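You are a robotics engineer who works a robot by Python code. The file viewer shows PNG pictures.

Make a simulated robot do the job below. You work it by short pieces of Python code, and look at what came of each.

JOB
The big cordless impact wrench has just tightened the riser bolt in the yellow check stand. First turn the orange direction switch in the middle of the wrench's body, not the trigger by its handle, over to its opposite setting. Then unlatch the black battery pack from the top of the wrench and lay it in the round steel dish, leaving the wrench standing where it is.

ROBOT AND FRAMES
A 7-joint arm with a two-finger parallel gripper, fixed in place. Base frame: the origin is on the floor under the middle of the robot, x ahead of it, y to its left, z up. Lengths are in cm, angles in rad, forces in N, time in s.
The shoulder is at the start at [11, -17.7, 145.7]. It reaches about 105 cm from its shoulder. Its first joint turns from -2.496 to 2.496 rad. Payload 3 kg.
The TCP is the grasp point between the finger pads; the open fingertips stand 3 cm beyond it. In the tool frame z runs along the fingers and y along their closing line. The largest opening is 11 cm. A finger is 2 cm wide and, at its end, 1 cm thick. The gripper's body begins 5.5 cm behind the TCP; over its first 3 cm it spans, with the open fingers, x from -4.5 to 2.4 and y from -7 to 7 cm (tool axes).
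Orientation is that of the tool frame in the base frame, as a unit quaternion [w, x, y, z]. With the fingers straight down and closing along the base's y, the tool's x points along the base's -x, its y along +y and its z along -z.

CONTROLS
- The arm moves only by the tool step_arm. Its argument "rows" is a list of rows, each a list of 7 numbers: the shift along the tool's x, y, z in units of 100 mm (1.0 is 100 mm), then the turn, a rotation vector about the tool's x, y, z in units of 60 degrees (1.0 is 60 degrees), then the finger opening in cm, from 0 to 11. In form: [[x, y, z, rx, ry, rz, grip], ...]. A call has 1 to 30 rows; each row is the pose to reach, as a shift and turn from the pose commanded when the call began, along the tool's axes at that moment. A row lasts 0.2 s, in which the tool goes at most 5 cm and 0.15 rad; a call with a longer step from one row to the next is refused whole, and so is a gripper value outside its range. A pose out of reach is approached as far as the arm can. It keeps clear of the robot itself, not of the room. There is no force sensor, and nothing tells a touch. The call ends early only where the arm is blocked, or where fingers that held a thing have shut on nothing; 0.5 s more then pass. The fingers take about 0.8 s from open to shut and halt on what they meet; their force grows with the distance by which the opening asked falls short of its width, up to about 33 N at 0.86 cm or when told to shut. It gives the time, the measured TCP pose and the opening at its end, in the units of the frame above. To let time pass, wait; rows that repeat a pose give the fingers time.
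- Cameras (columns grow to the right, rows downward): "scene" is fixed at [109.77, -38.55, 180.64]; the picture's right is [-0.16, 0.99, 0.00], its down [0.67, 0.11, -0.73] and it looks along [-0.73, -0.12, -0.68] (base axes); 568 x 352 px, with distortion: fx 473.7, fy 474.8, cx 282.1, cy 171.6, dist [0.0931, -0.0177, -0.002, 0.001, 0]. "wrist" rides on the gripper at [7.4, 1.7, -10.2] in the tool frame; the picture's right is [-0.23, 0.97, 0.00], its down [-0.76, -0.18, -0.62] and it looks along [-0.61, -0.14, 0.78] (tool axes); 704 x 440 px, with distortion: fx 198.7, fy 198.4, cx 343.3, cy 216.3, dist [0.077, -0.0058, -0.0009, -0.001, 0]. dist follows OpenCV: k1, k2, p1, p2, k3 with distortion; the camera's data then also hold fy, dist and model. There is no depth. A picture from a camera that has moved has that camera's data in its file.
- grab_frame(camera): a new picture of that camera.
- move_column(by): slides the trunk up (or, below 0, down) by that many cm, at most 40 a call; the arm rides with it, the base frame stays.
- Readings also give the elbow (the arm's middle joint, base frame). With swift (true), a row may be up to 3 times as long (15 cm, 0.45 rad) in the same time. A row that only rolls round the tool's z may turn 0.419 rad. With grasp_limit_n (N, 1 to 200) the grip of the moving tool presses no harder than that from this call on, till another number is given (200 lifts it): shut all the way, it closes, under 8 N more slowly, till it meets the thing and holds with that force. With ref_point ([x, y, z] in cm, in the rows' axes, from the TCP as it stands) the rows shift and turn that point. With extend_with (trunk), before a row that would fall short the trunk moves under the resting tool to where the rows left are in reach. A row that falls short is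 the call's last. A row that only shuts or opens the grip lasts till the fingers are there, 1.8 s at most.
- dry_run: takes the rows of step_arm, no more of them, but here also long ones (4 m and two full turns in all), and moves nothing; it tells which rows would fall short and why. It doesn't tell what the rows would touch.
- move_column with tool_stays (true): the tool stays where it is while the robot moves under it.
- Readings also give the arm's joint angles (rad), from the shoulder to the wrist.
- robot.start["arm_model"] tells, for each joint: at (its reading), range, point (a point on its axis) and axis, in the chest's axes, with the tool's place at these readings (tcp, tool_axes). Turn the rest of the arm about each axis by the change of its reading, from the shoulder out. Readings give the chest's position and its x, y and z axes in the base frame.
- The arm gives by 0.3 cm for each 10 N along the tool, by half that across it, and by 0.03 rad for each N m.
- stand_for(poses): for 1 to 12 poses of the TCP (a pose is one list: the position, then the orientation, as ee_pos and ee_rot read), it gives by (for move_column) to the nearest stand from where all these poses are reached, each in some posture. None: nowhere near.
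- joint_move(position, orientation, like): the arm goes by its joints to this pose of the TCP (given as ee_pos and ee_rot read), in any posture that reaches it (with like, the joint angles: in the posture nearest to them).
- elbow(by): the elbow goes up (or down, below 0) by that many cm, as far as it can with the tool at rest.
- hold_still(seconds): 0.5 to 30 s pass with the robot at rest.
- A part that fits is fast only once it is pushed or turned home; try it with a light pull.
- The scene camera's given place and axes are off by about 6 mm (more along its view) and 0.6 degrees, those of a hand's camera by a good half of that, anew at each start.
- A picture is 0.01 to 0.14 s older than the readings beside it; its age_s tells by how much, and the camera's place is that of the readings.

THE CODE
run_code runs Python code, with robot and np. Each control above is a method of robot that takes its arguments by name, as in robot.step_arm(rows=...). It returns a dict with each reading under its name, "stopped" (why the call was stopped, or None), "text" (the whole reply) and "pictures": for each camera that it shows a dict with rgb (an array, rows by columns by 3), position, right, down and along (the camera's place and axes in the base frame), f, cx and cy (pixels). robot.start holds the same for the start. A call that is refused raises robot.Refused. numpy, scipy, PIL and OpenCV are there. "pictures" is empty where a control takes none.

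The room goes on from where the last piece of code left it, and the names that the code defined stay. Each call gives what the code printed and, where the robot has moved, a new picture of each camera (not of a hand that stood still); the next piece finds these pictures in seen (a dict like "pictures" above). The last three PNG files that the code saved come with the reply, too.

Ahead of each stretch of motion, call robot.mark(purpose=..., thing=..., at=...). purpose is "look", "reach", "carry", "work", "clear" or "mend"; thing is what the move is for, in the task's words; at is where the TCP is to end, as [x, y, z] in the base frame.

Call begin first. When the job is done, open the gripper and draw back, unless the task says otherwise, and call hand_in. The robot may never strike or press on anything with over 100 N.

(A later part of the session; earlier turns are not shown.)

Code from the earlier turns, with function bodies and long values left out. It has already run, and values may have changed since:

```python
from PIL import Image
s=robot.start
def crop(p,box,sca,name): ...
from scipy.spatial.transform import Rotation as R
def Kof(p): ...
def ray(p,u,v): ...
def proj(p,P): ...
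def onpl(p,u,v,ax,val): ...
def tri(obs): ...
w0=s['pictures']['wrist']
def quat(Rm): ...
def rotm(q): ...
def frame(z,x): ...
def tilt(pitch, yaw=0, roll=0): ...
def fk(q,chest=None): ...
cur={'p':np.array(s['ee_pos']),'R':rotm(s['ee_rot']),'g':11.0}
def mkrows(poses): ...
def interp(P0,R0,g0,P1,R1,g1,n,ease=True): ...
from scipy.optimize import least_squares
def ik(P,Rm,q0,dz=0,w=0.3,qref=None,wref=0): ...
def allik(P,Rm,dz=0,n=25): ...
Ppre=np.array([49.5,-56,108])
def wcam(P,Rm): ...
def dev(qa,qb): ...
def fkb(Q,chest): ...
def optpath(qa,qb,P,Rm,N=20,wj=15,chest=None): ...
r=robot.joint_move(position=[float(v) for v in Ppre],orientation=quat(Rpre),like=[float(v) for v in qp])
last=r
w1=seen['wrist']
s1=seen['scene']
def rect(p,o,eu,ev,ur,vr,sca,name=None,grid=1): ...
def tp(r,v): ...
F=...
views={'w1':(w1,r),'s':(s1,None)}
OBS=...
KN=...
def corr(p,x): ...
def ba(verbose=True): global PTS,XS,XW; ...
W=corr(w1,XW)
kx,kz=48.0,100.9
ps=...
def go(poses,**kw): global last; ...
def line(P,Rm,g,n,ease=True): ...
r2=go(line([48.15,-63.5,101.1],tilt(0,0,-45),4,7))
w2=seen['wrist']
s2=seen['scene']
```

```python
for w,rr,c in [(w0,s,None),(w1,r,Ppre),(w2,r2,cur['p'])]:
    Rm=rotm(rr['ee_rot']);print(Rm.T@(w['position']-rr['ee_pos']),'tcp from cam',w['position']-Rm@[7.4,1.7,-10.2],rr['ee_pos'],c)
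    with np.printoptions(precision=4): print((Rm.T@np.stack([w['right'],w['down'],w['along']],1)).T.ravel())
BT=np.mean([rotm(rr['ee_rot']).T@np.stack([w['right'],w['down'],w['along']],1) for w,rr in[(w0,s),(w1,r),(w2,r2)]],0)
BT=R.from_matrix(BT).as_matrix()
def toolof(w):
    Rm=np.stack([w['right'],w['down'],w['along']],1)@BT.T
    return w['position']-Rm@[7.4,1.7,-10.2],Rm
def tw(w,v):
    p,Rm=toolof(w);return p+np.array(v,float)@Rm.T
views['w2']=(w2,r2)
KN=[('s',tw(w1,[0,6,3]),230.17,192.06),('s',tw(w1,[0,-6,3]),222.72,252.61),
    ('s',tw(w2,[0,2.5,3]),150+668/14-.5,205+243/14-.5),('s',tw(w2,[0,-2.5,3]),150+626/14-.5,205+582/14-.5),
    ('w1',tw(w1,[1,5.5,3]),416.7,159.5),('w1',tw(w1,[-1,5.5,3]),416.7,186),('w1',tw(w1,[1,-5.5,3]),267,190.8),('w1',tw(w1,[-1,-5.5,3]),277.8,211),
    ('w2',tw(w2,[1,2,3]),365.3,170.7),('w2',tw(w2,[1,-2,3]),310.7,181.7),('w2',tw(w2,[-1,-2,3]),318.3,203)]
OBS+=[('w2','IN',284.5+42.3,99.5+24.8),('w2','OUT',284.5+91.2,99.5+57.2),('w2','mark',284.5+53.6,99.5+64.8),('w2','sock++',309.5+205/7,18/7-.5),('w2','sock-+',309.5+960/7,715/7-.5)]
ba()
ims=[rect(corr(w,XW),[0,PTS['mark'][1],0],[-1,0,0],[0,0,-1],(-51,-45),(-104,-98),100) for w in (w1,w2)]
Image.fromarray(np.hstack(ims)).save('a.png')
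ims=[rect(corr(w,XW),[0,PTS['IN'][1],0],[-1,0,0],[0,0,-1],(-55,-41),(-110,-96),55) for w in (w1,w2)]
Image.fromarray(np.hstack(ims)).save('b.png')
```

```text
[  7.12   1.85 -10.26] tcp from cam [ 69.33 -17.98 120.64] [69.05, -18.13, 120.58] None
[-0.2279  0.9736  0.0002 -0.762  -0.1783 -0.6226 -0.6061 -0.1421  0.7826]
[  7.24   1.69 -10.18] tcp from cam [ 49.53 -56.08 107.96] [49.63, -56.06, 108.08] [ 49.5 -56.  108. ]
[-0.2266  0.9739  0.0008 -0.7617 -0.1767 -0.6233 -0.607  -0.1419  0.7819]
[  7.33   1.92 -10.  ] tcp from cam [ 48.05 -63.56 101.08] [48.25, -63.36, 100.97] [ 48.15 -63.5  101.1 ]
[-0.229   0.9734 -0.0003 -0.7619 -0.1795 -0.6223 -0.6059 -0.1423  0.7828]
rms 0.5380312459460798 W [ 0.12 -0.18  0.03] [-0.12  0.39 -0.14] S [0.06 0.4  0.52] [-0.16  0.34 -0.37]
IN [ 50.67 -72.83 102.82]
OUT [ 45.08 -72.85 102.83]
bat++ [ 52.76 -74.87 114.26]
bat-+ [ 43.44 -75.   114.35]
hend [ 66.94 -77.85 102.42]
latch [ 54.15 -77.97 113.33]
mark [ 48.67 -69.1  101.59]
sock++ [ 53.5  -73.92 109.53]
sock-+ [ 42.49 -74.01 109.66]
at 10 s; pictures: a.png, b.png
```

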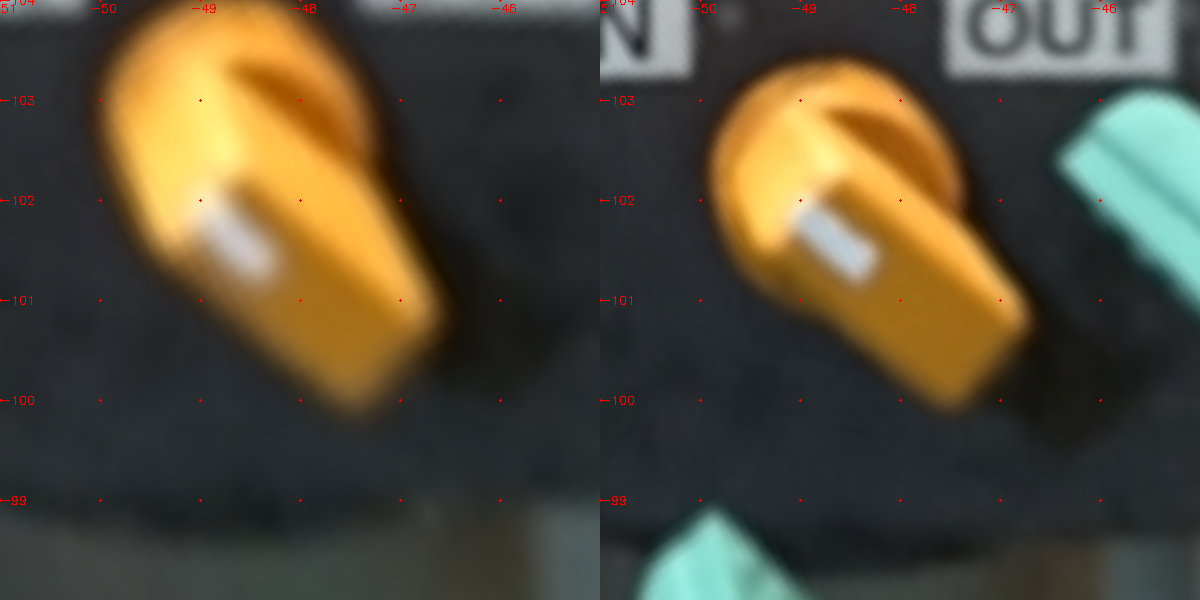

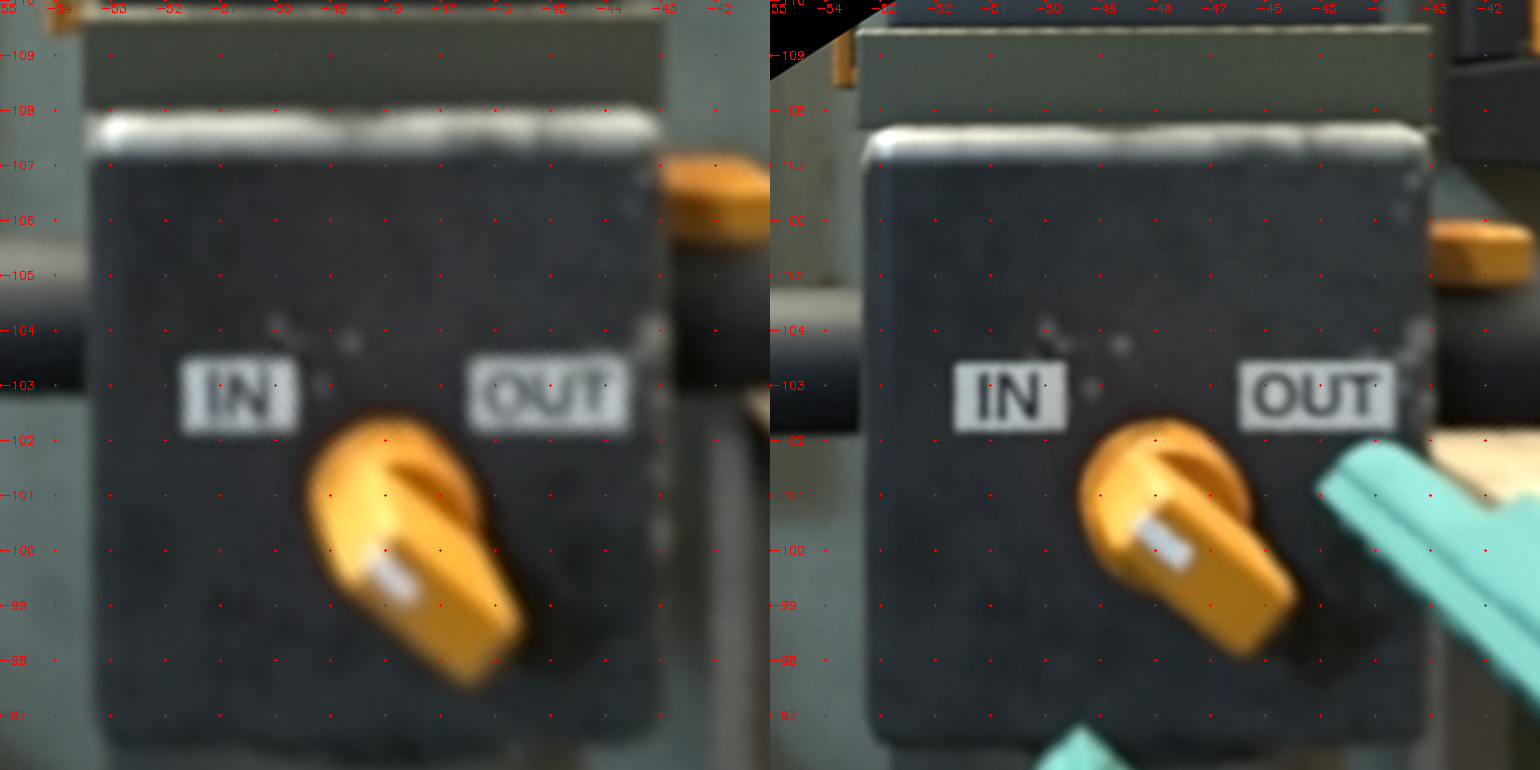

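```python
PK=np.array([48.12,-68.0,101.07])
ps=line(PK,tilt(0,0,-50),3,5)
print(robot.dry_run(rows=mkrows(ps+[(PK,tilt(0,0,0),0),(PK,tilt(0,0,52),0)]))['text'])
r3=go(ps+[(PK,tilt(0,0,-50),0)],grasp_limit_n=20)
```

```text
every row is in reach
time_s: 13.0
ee_pos: [48.22, -67.99, 101.06]
ee_rot: [0.665, 0.664, -0.243, 0.241]
gripper_width: 1.39
joint angles: [1.124, 0.079, -0.422, 0.316, 0.787, 0.225, 0.656]
elbow: [36.37, -26.45, 100.68]
joints allow a turn about the tool's z of: [2.443, -4.014]
trunk travel left (down, up): [-76.4, 12.6]
chest position: [0.09, -0.17, 137.19]
chest axes: [[1.0, -0.0001, -0.0009], [0.0001, 1.0, 0.002], [0.0009, -0.002, 1.0]]
stopped None err [ 0.1   0.01 -0.01] [-0.13 -0.12  0.02]
at 13 s; pictures: scene, wrist
```

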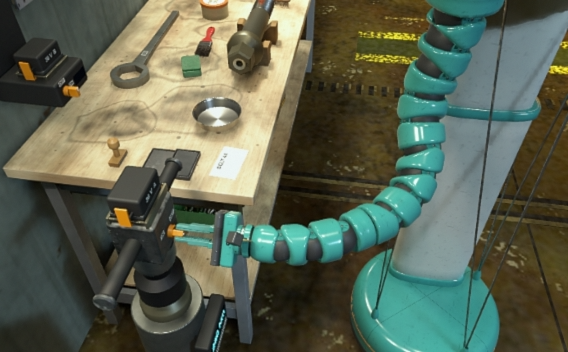

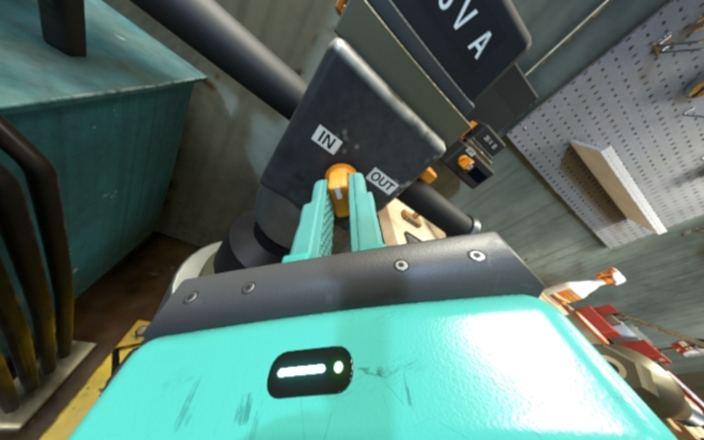

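```python
w3=seen['wrist'];s3=seen['scene']
crop(w3,(290,120,410,240),9,'a.png')
crop(s3,(150,205,240,265),12,'b.png')
print(toolof(w3)[0],proj(corr(w3,XW),[PTS[k] for k in('IN','OUT','mark')]))
```

```text
[ 48.17 -67.95 100.97] [[328.44 138.67]
 [383.58 180.11]
 [340.13 191.82]]
at 13 s; pictures: a.png, b.png
```

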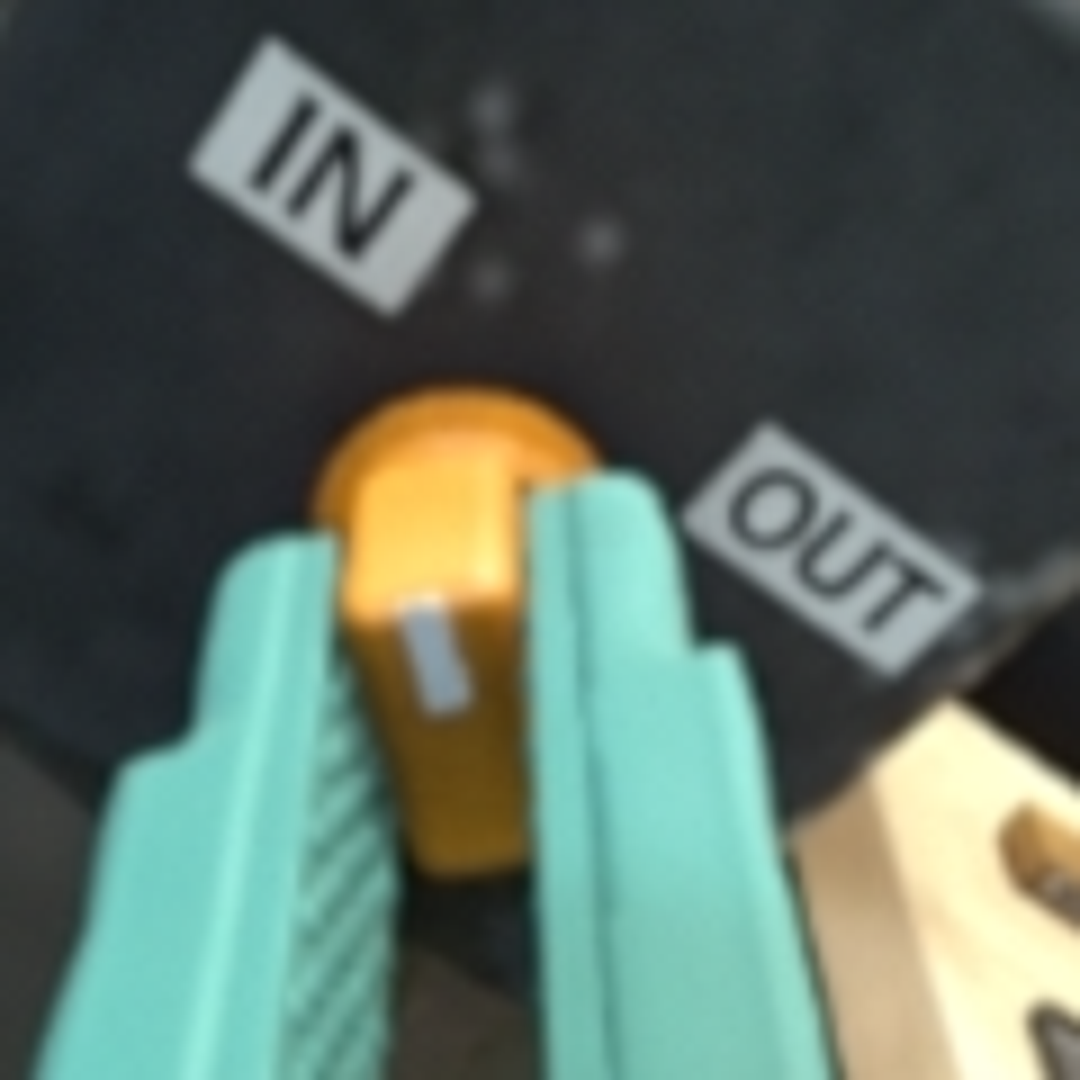

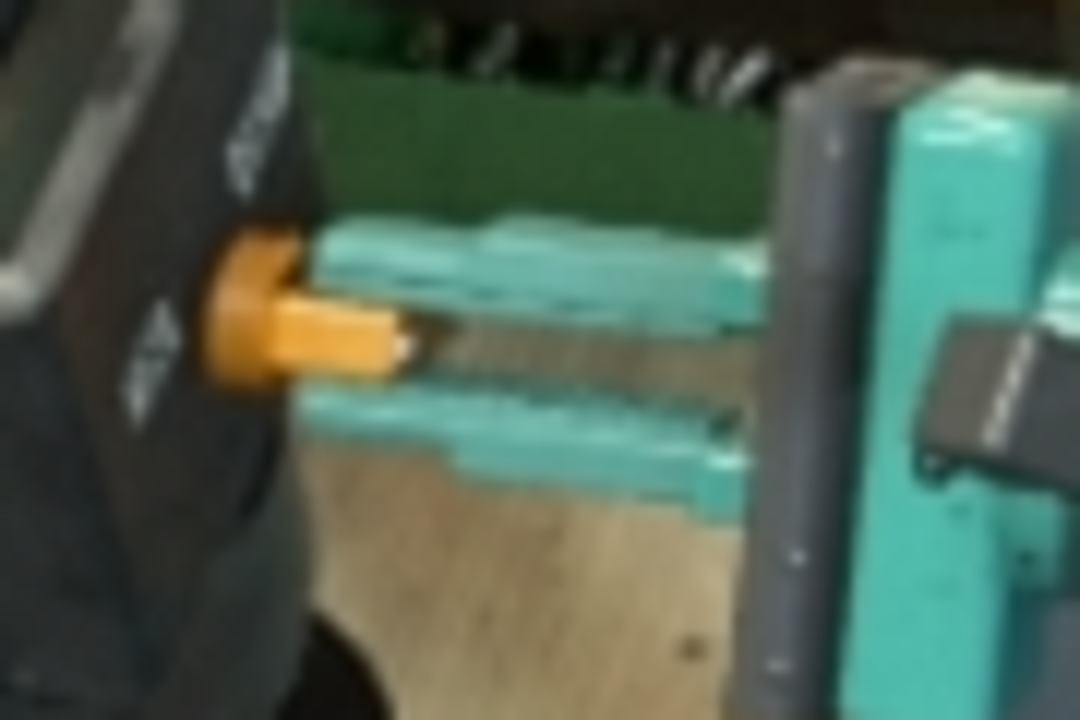

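```python
robot.mark(purpose="work",thing="orange direction switch",at=[float(v) for v in PK])
r4=go(line(PK,tilt(0,0,50),0,14))
```

```text
time_s: 16.1
ee_pos: [48.04, -67.98, 101.04]
ee_rot: [-0.244, -0.239, 0.667, -0.662]
gripper_width: 1.39
joint angles: [0.888, 0.099, -0.264, 0.349, 1.21, 0.264, 2.238]
elbow: [34.71, -27.5, 98.34]
joints allow a turn about the tool's z of: [0.698, -5.76]
trunk travel left (down, up): [-76.4, 12.6]
chest position: [0.1, -0.2, 137.18]
chest axes: [[1.0, 0.0, -0.0011], [0.0, 1.0, 0.0023], [0.0011, -0.0023, 1.0]]
stopped None err [-0.08  0.02 -0.03] [-0.52  0.24  0.05]
at 16 s; pictures: scene, wrist
```

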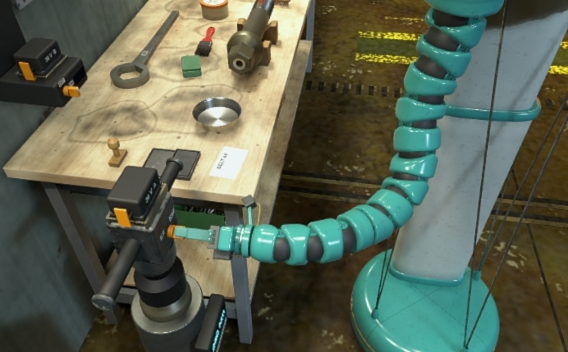

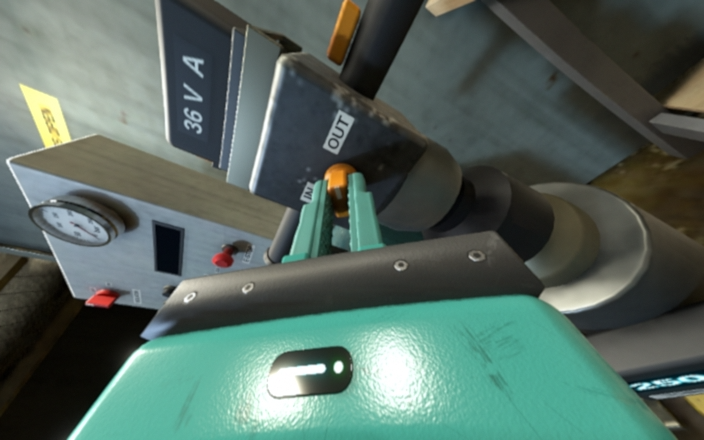

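```python
w4=seen['wrist'];s4=seen['scene']
ims=[rect(corr(w,XW),[0,-74.9,0],[-1,0,0],[0,0,-1],(-56,-41),(-116,-107),70) for w in (w1,w2,w3,w4)]
Image.fromarray(np.vstack([np.hstack(ims[:2]),np.hstack(ims[2:])])).save('a.png')
fr=[robot.grab_frame(camera='scene')['pictures']['scene'] for i in range(6)]
sa=dict(fr[0]);sa['rgb']=np.mean([f['rgb'] for f in fr],0).astype(np.uint8)
def gam(a,g=0.6): return (255*(a/255.)**g).astype(np.uint8)
A=np.hstack([gam(s1['rgb'][155:315,85:200]),gam(sa['rgb'][155:315,85:200])]);crop(A,(0,0,230,160),8,'b.png')
ims=[gam(rect(corr(w1,XW),[0,-77.0,0],[-1,0,0],[0,0,-1],(-56,-50),(-115.5,-107),110)),gam(rect(corr(sa,XS),[54.3,0,0],[0,1,0],[0,0,-1],(-83,-73),(-115.5,-107),110))]
Image.fromarray(np.hstack(ims)).save('c.png')
```

```text
at 16 s; pictures: b.png, c.png
```

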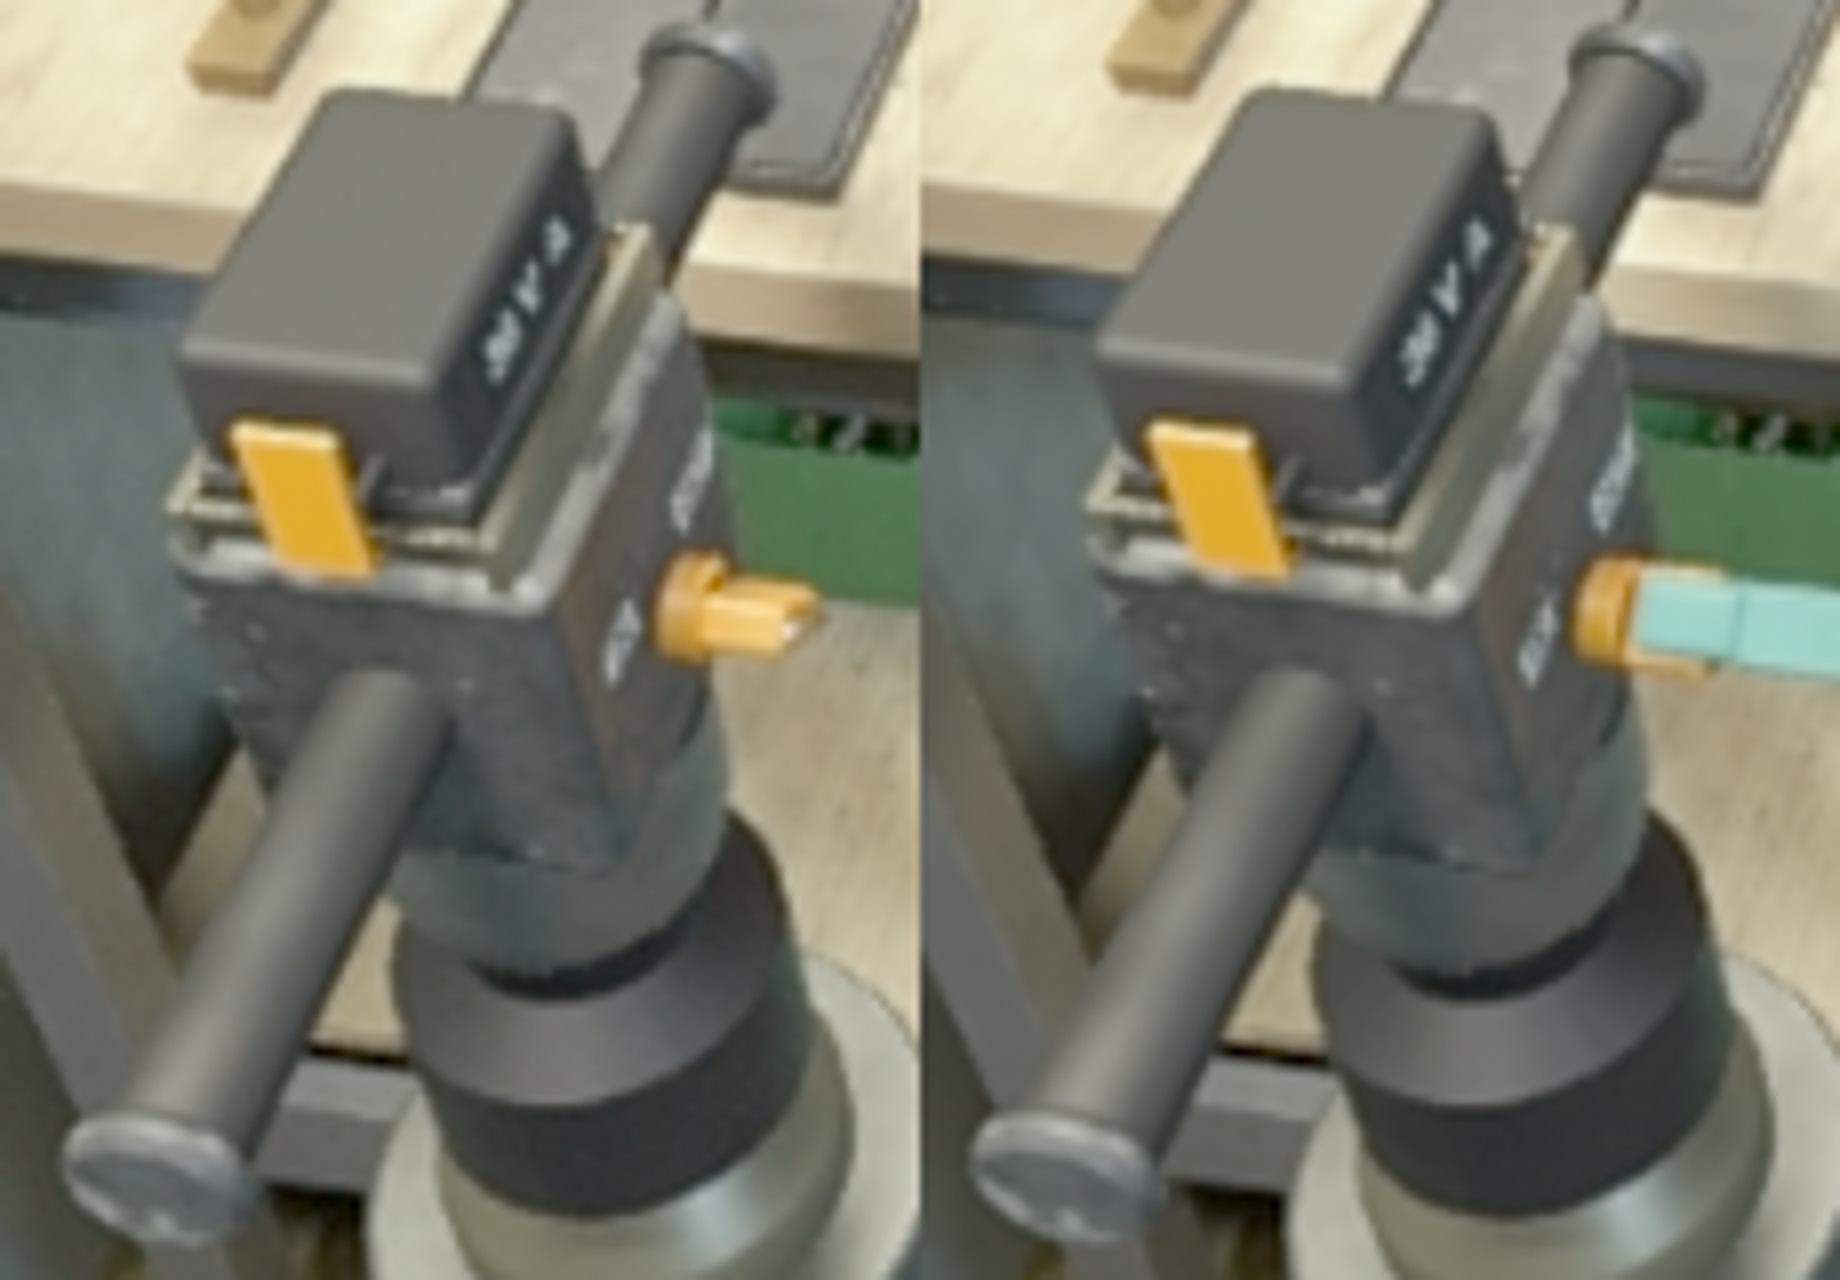

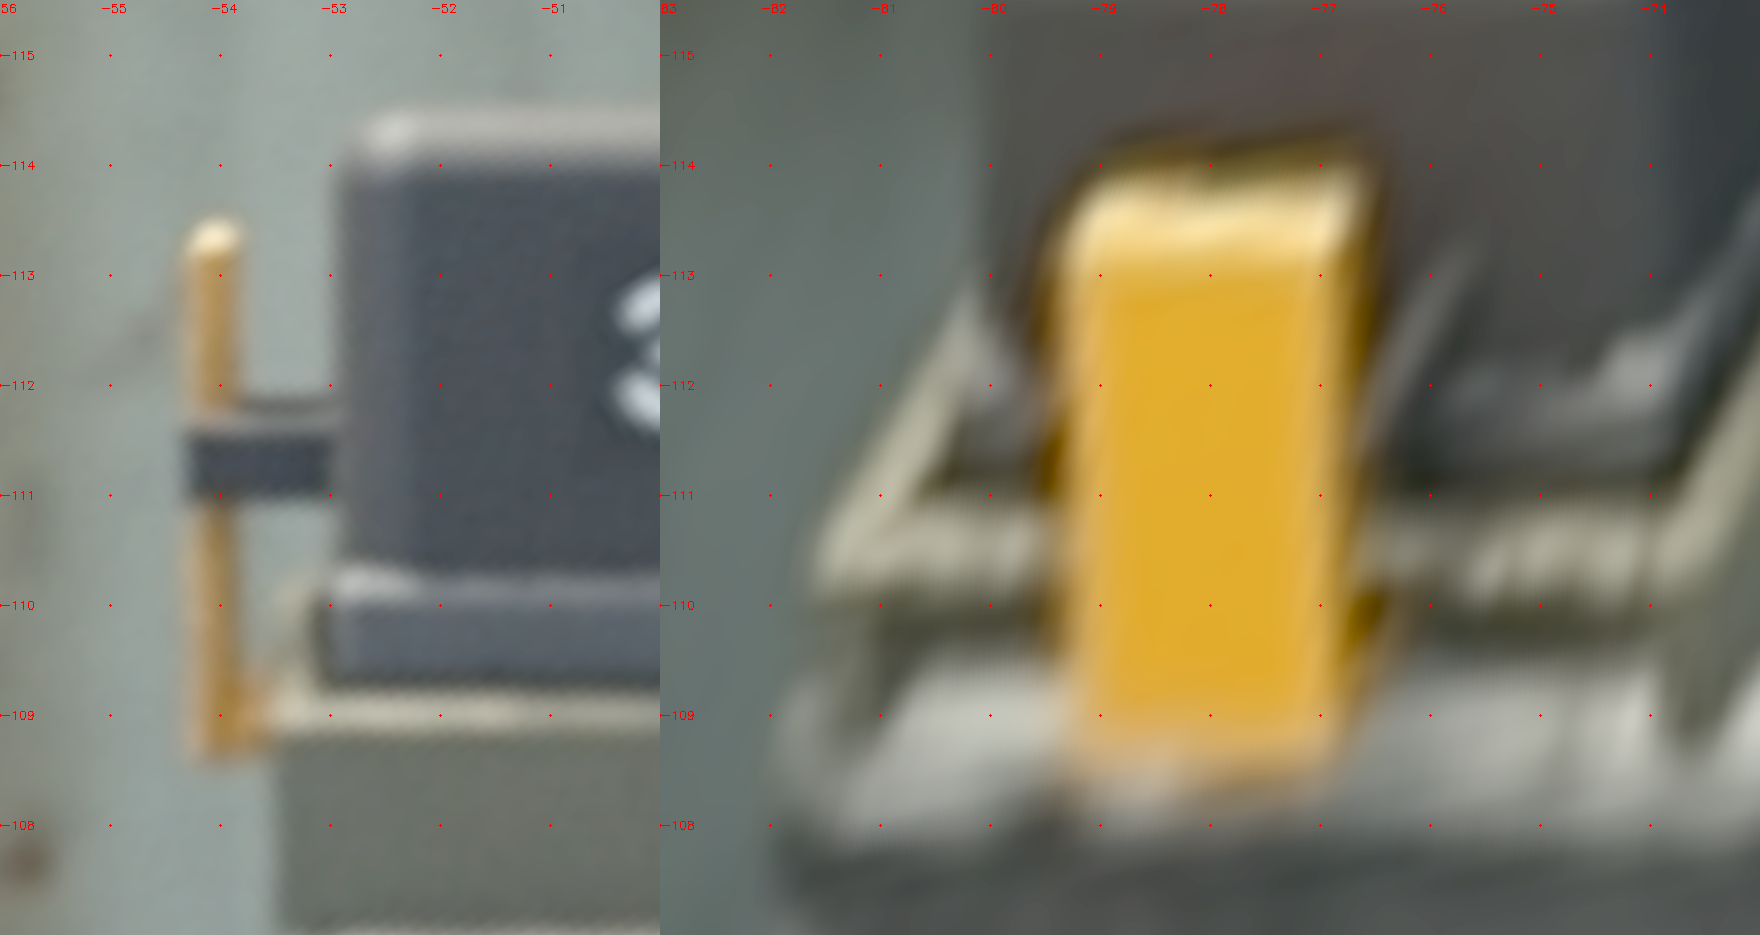

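View /workdir/runs/start0/a.png

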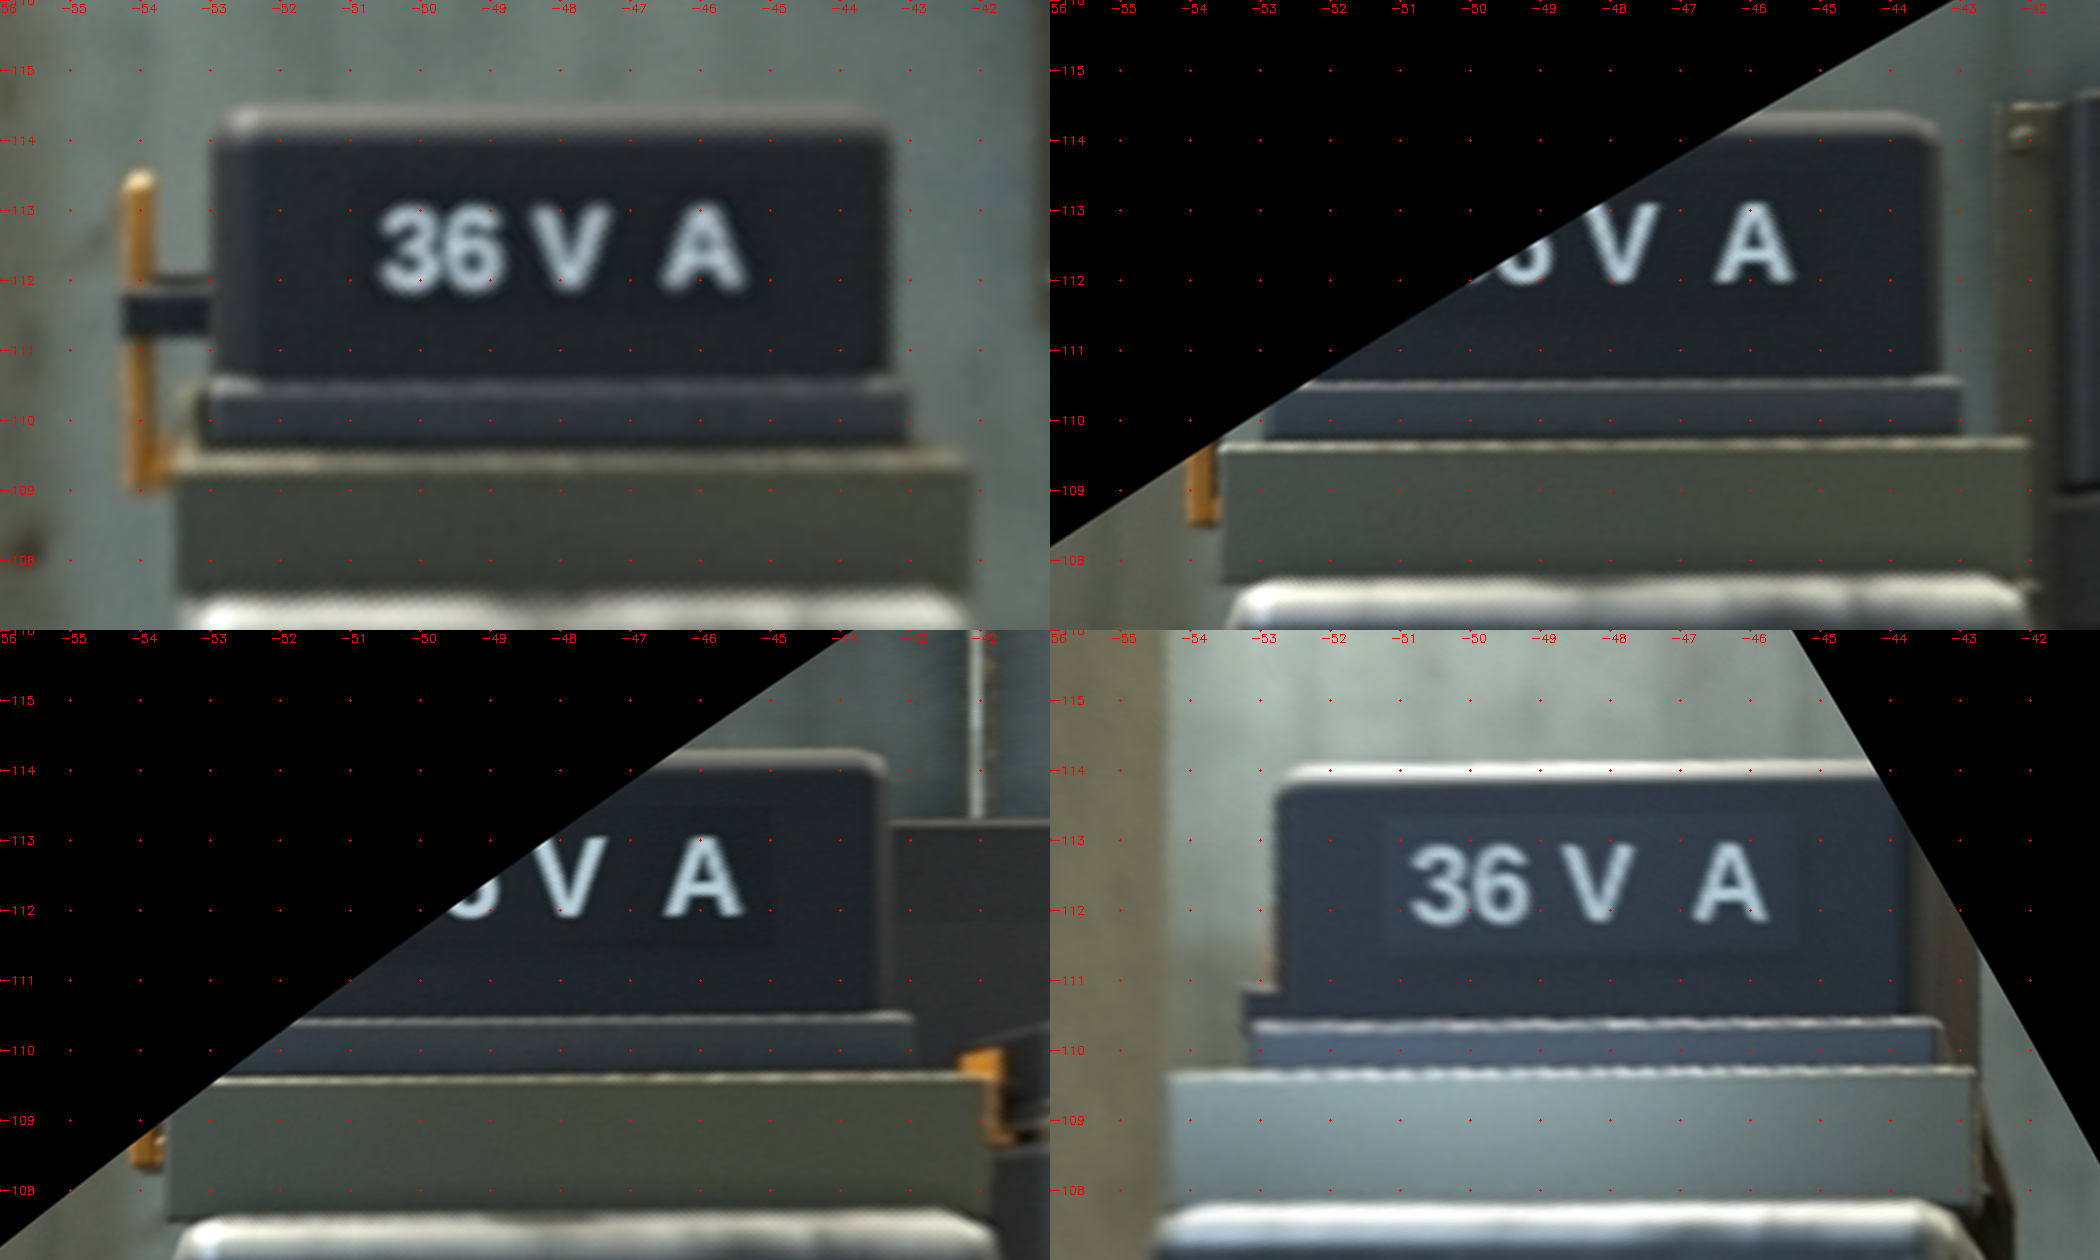

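```python
def side(th,sg=1,lean=0):
    a=np.radians(th)
    return R.from_euler('x',-lean,degrees=True).as_matrix()@frame([np.sin(a),0,-np.cos(a)],[sg*np.cos(a),0,sg*np.sin(a)])
for th in (0,10,20,30,45,60):
  for sg in (1,-1):
    Rm=side(th,sg);P=np.array([48.1,-78,112.8])-Rm[:,2]*1.5
    print(th,sg,robot.stand_for(poses=[list(map(float,P))+quat(Rm),list(map(float,P+[0,0,5]))+quat(Rm)])['text'])
S=corr(sa,XS)
print(tri([(corr(w1,XW),368.5,191),(S,2.7,167.5)]))
crop(w1,(360,160,460,260),10,'a.png')
crop(sa,(0,85,270,215),7,'b.png')
```

```text
0 1 by: None
0 -1 by: None
10 1 by: 0.0
10 -1 by: 0.0
20 1 by: 0.0
20 -1 by: 0.0
30 1 by: 0.0
30 -1 by: 0.0
45 1 by: 0.0
45 -1 by: 0.0
60 1 by: 0.0
60 -1 by: 0.0
(array([   7.43, -148.29,   70.22]), [0.36, 0.36])
at 16 s; pictures: scene, wrist, a.png, b.png
```

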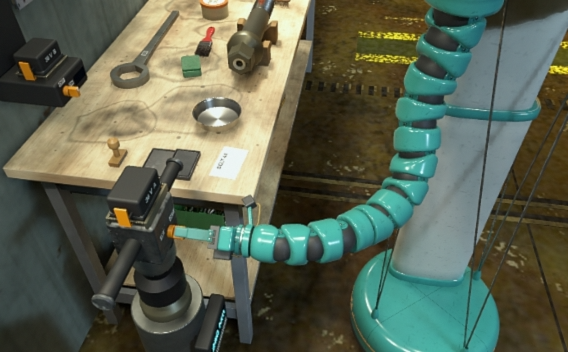

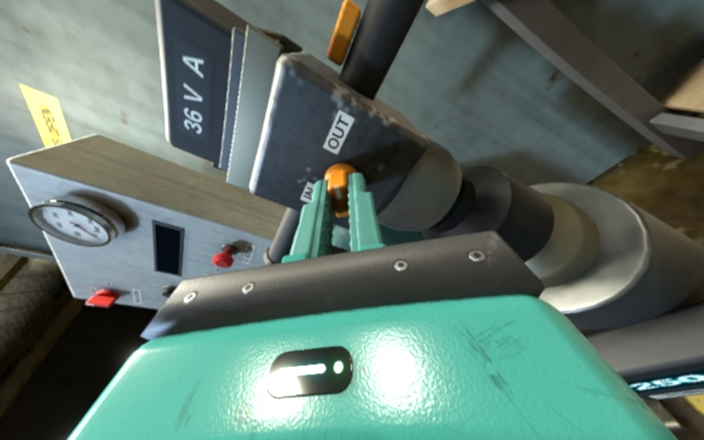

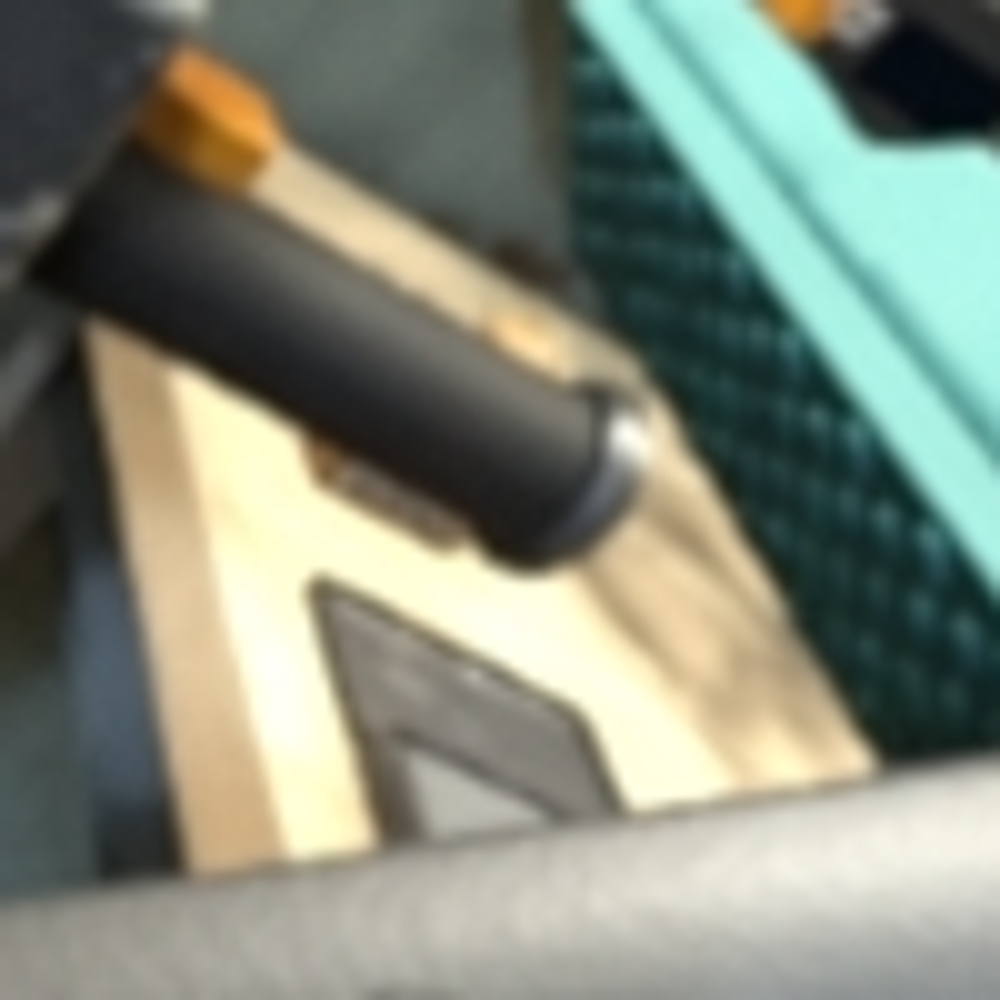

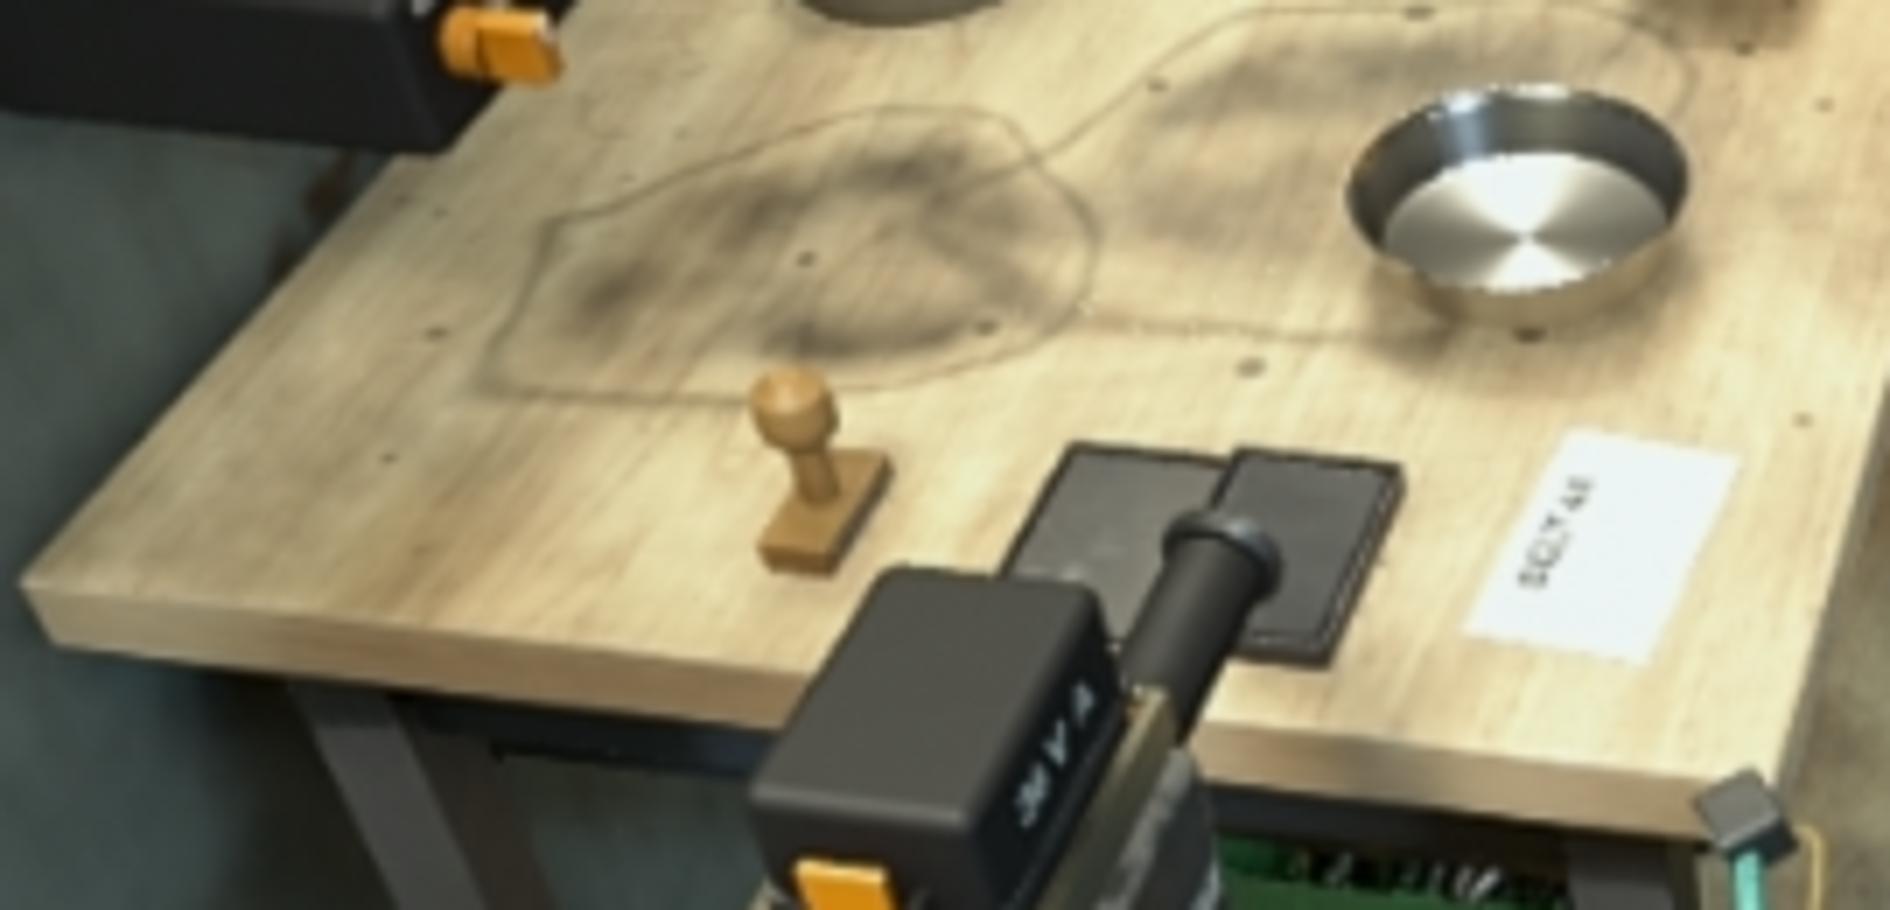

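```python
RL=R.from_euler('y',20,degrees=True).as_matrix()@tilt(45)
CN=np.array([-1,-5.5,3.])
PL=np.array([55.1,-78,112.9])-RL@CN
print(PL,PL+RL@[-1,5.5,3])
PB=np.array([48.12,-64.3,101.07])
ps=[(PK,cur['R'],3.2)]+interp(PK,cur['R'],3.2,PB,cur['R'],4.5,3)
print(robot.dry_run(rows=mkrows(ps+[([49.5,-65.5,112],tilt(20,0,5),9),([50,-71,118],RL,11),(PL,RL,11),(PL+[0,0,5],RL,11),([46,-78,119],side(30),9),([47.3,-78,114],side(30),9)]))['text'])
robot.mark(purpose="clear",thing="orange direction switch",at=[float(v) for v in PB])
r5=go(ps)
```

```text
[ 50.9  -76.59 117.44] [ 44.76 -78.   116.66]
would fall short: row 9, 10 (row 9: joint 5 at its end (1 is at the shoulder); short by 2.0 cm and 0.541 rad; another posture of the arm reaches the last pose; with extend_with the robot looks for a place from which the rows are in reach)
time_s: 17.7
ee_pos: [48.14, -64.28, 100.99]
ee_rot: [0.242, 0.242, -0.664, 0.665]
gripper_width: 4.5
joint angles: [0.819, 0.077, -0.281, 0.374, 1.171, 0.269, 2.224]
elbow: [34.5, -24.49, 98.11]
joints allow a turn about the tool's z of: [0.698, -5.76]
trunk travel left (down, up): [-76.4, 12.6]
chest position: [0.13, -0.14, 137.18]
chest axes: [[1.0, -0.0001, -0.0012], [0.0001, 1.0, 0.0018], [0.0012, -0.0018, 1.0]]
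stopped None err [ 0.02  0.02 -0.08] [ 0.08  0.03 -0.02]
at 18 s; pictures: scene, wrist
```

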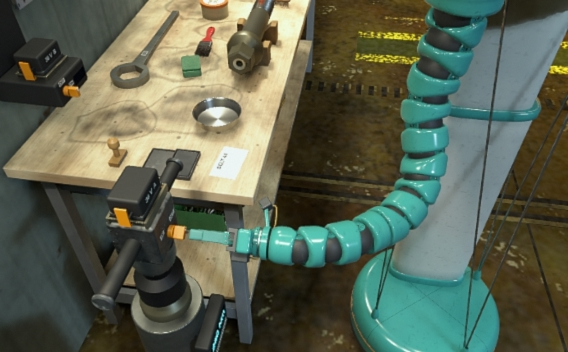

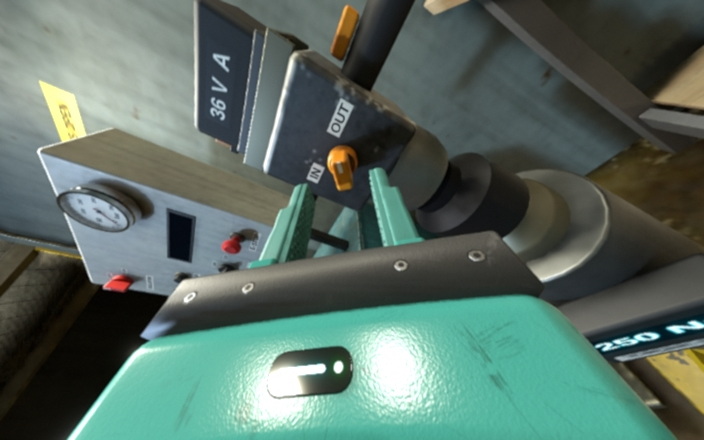

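```python
w5=seen['wrist'];s5=seen['scene']
ims=[gam(rect(corr(w,XW),[0,PTS['mark'][1],0],[-1,0,0],[0,0,-1],(-51,-45),(-104,-98),100),0.8) for w in (w2,w5)]
Image.fromarray(np.hstack(ims)).save('a.png')
print('pad',tri([(corr(w1,XW),417.7,230.3),(S,1072/7-.5,84.5+442/7)]))
base=[([49.5,-65.5,112],tilt(20,0,5),9),([50,-71,118],RL,11),(PL,RL,11)]
for th in (20,45,60,75):
  for sg in (1,-1):
    Rm=side(th,sg);P=np.array([48.1,-78,112.8])-Rm[:,2]*1.5
    print(th,sg,robot.dry_run(rows=mkrows(base+[(PL+[0,0,5],RL,11),(P+[0,0,6],Rm,9),(P,Rm,9)]))['text'])
print('A',robot.dry_run(rows=mkrows(base+[([48.5,-76.6,115.7],tilt(45),11),([48.5,-76.6,122],tilt(45),11),([20,-78,118],tilt(45,-20),11),([-13,-80,100],tilt(45,-40),11),([-13,-80,95],tilt(45,-40),11)]))['text'])
```

```text
pad (array([ 11.73, -91.68,  91.3 ]), [0.03, 0.03])
20 1 would fall short: row 5, 6 (row 5: joint 5, 6 at its end (1 is at the shoulder); short by 1.5 cm and 0.611 rad; another posture of the arm reaches the last pose; with extend_with the robot looks for a place from which the rows are in reach)
20 -1 would fall short: row 5, 6 (row 5: joint 2, 5 at its end (1 is at the shoulder); short by 1.2 cm and 0.611 rad; another posture of the arm reaches the last pose; with extend_with the robot looks for a place from which the rows are in reach)
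45 1 would fall short: row 5, 6 (row 5: joint 3, 5 at its end (1 is at the shoulder); short by 1.5 cm and 0.524 rad; another posture of the arm reaches the last pose; with extend_with the robot looks for a place from which the rows are in reach)
45 -1 would fall short: row 5, 6 (row 5: joint 2, 5 at its end (1 is at the shoulder); short by 2.3 cm and 1.134 rad; another posture of the arm reaches the last pose; with extend_with the robot looks for a place from which the rows are in reach)
60 1 would fall short: row 5, 6 (row 5: joint 3, 5 at its end (1 is at the shoulder); short by 1.6 cm and 0.559 rad; another posture of the arm reaches the last pose; with extend_with the robot looks for a place from which the rows are in reach)
60 -1 would fall short: row 5, 6 (row 5: joint 5, 6 at its end (1 is at the shoulder); short by 3.0 cm and 1.501 rad; another posture of the arm reaches the last pose; with extend_with the robot looks for a place from which the rows are in reach)
75 1 would fall short: row 5, 6 (row 5: joint 3, 5 at its end (1 is at the shoulder); short by 2.0 cm and 0.646 rad; another posture of the arm reaches the last pose; with extend_with the robot looks for a place from which the rows are in reach)
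75 -1 would fall short: row 5, 6 (row 5: joint 5, 6 at its end (1 is at the shoulder); short by 3.2 cm and 1.71 rad; another posture of the arm reaches the last pose; with extend_with the robot looks for a place from which the rows are in reach)
A every row is in reach
at 18 s; pictures: scene, wrist, a.png
```

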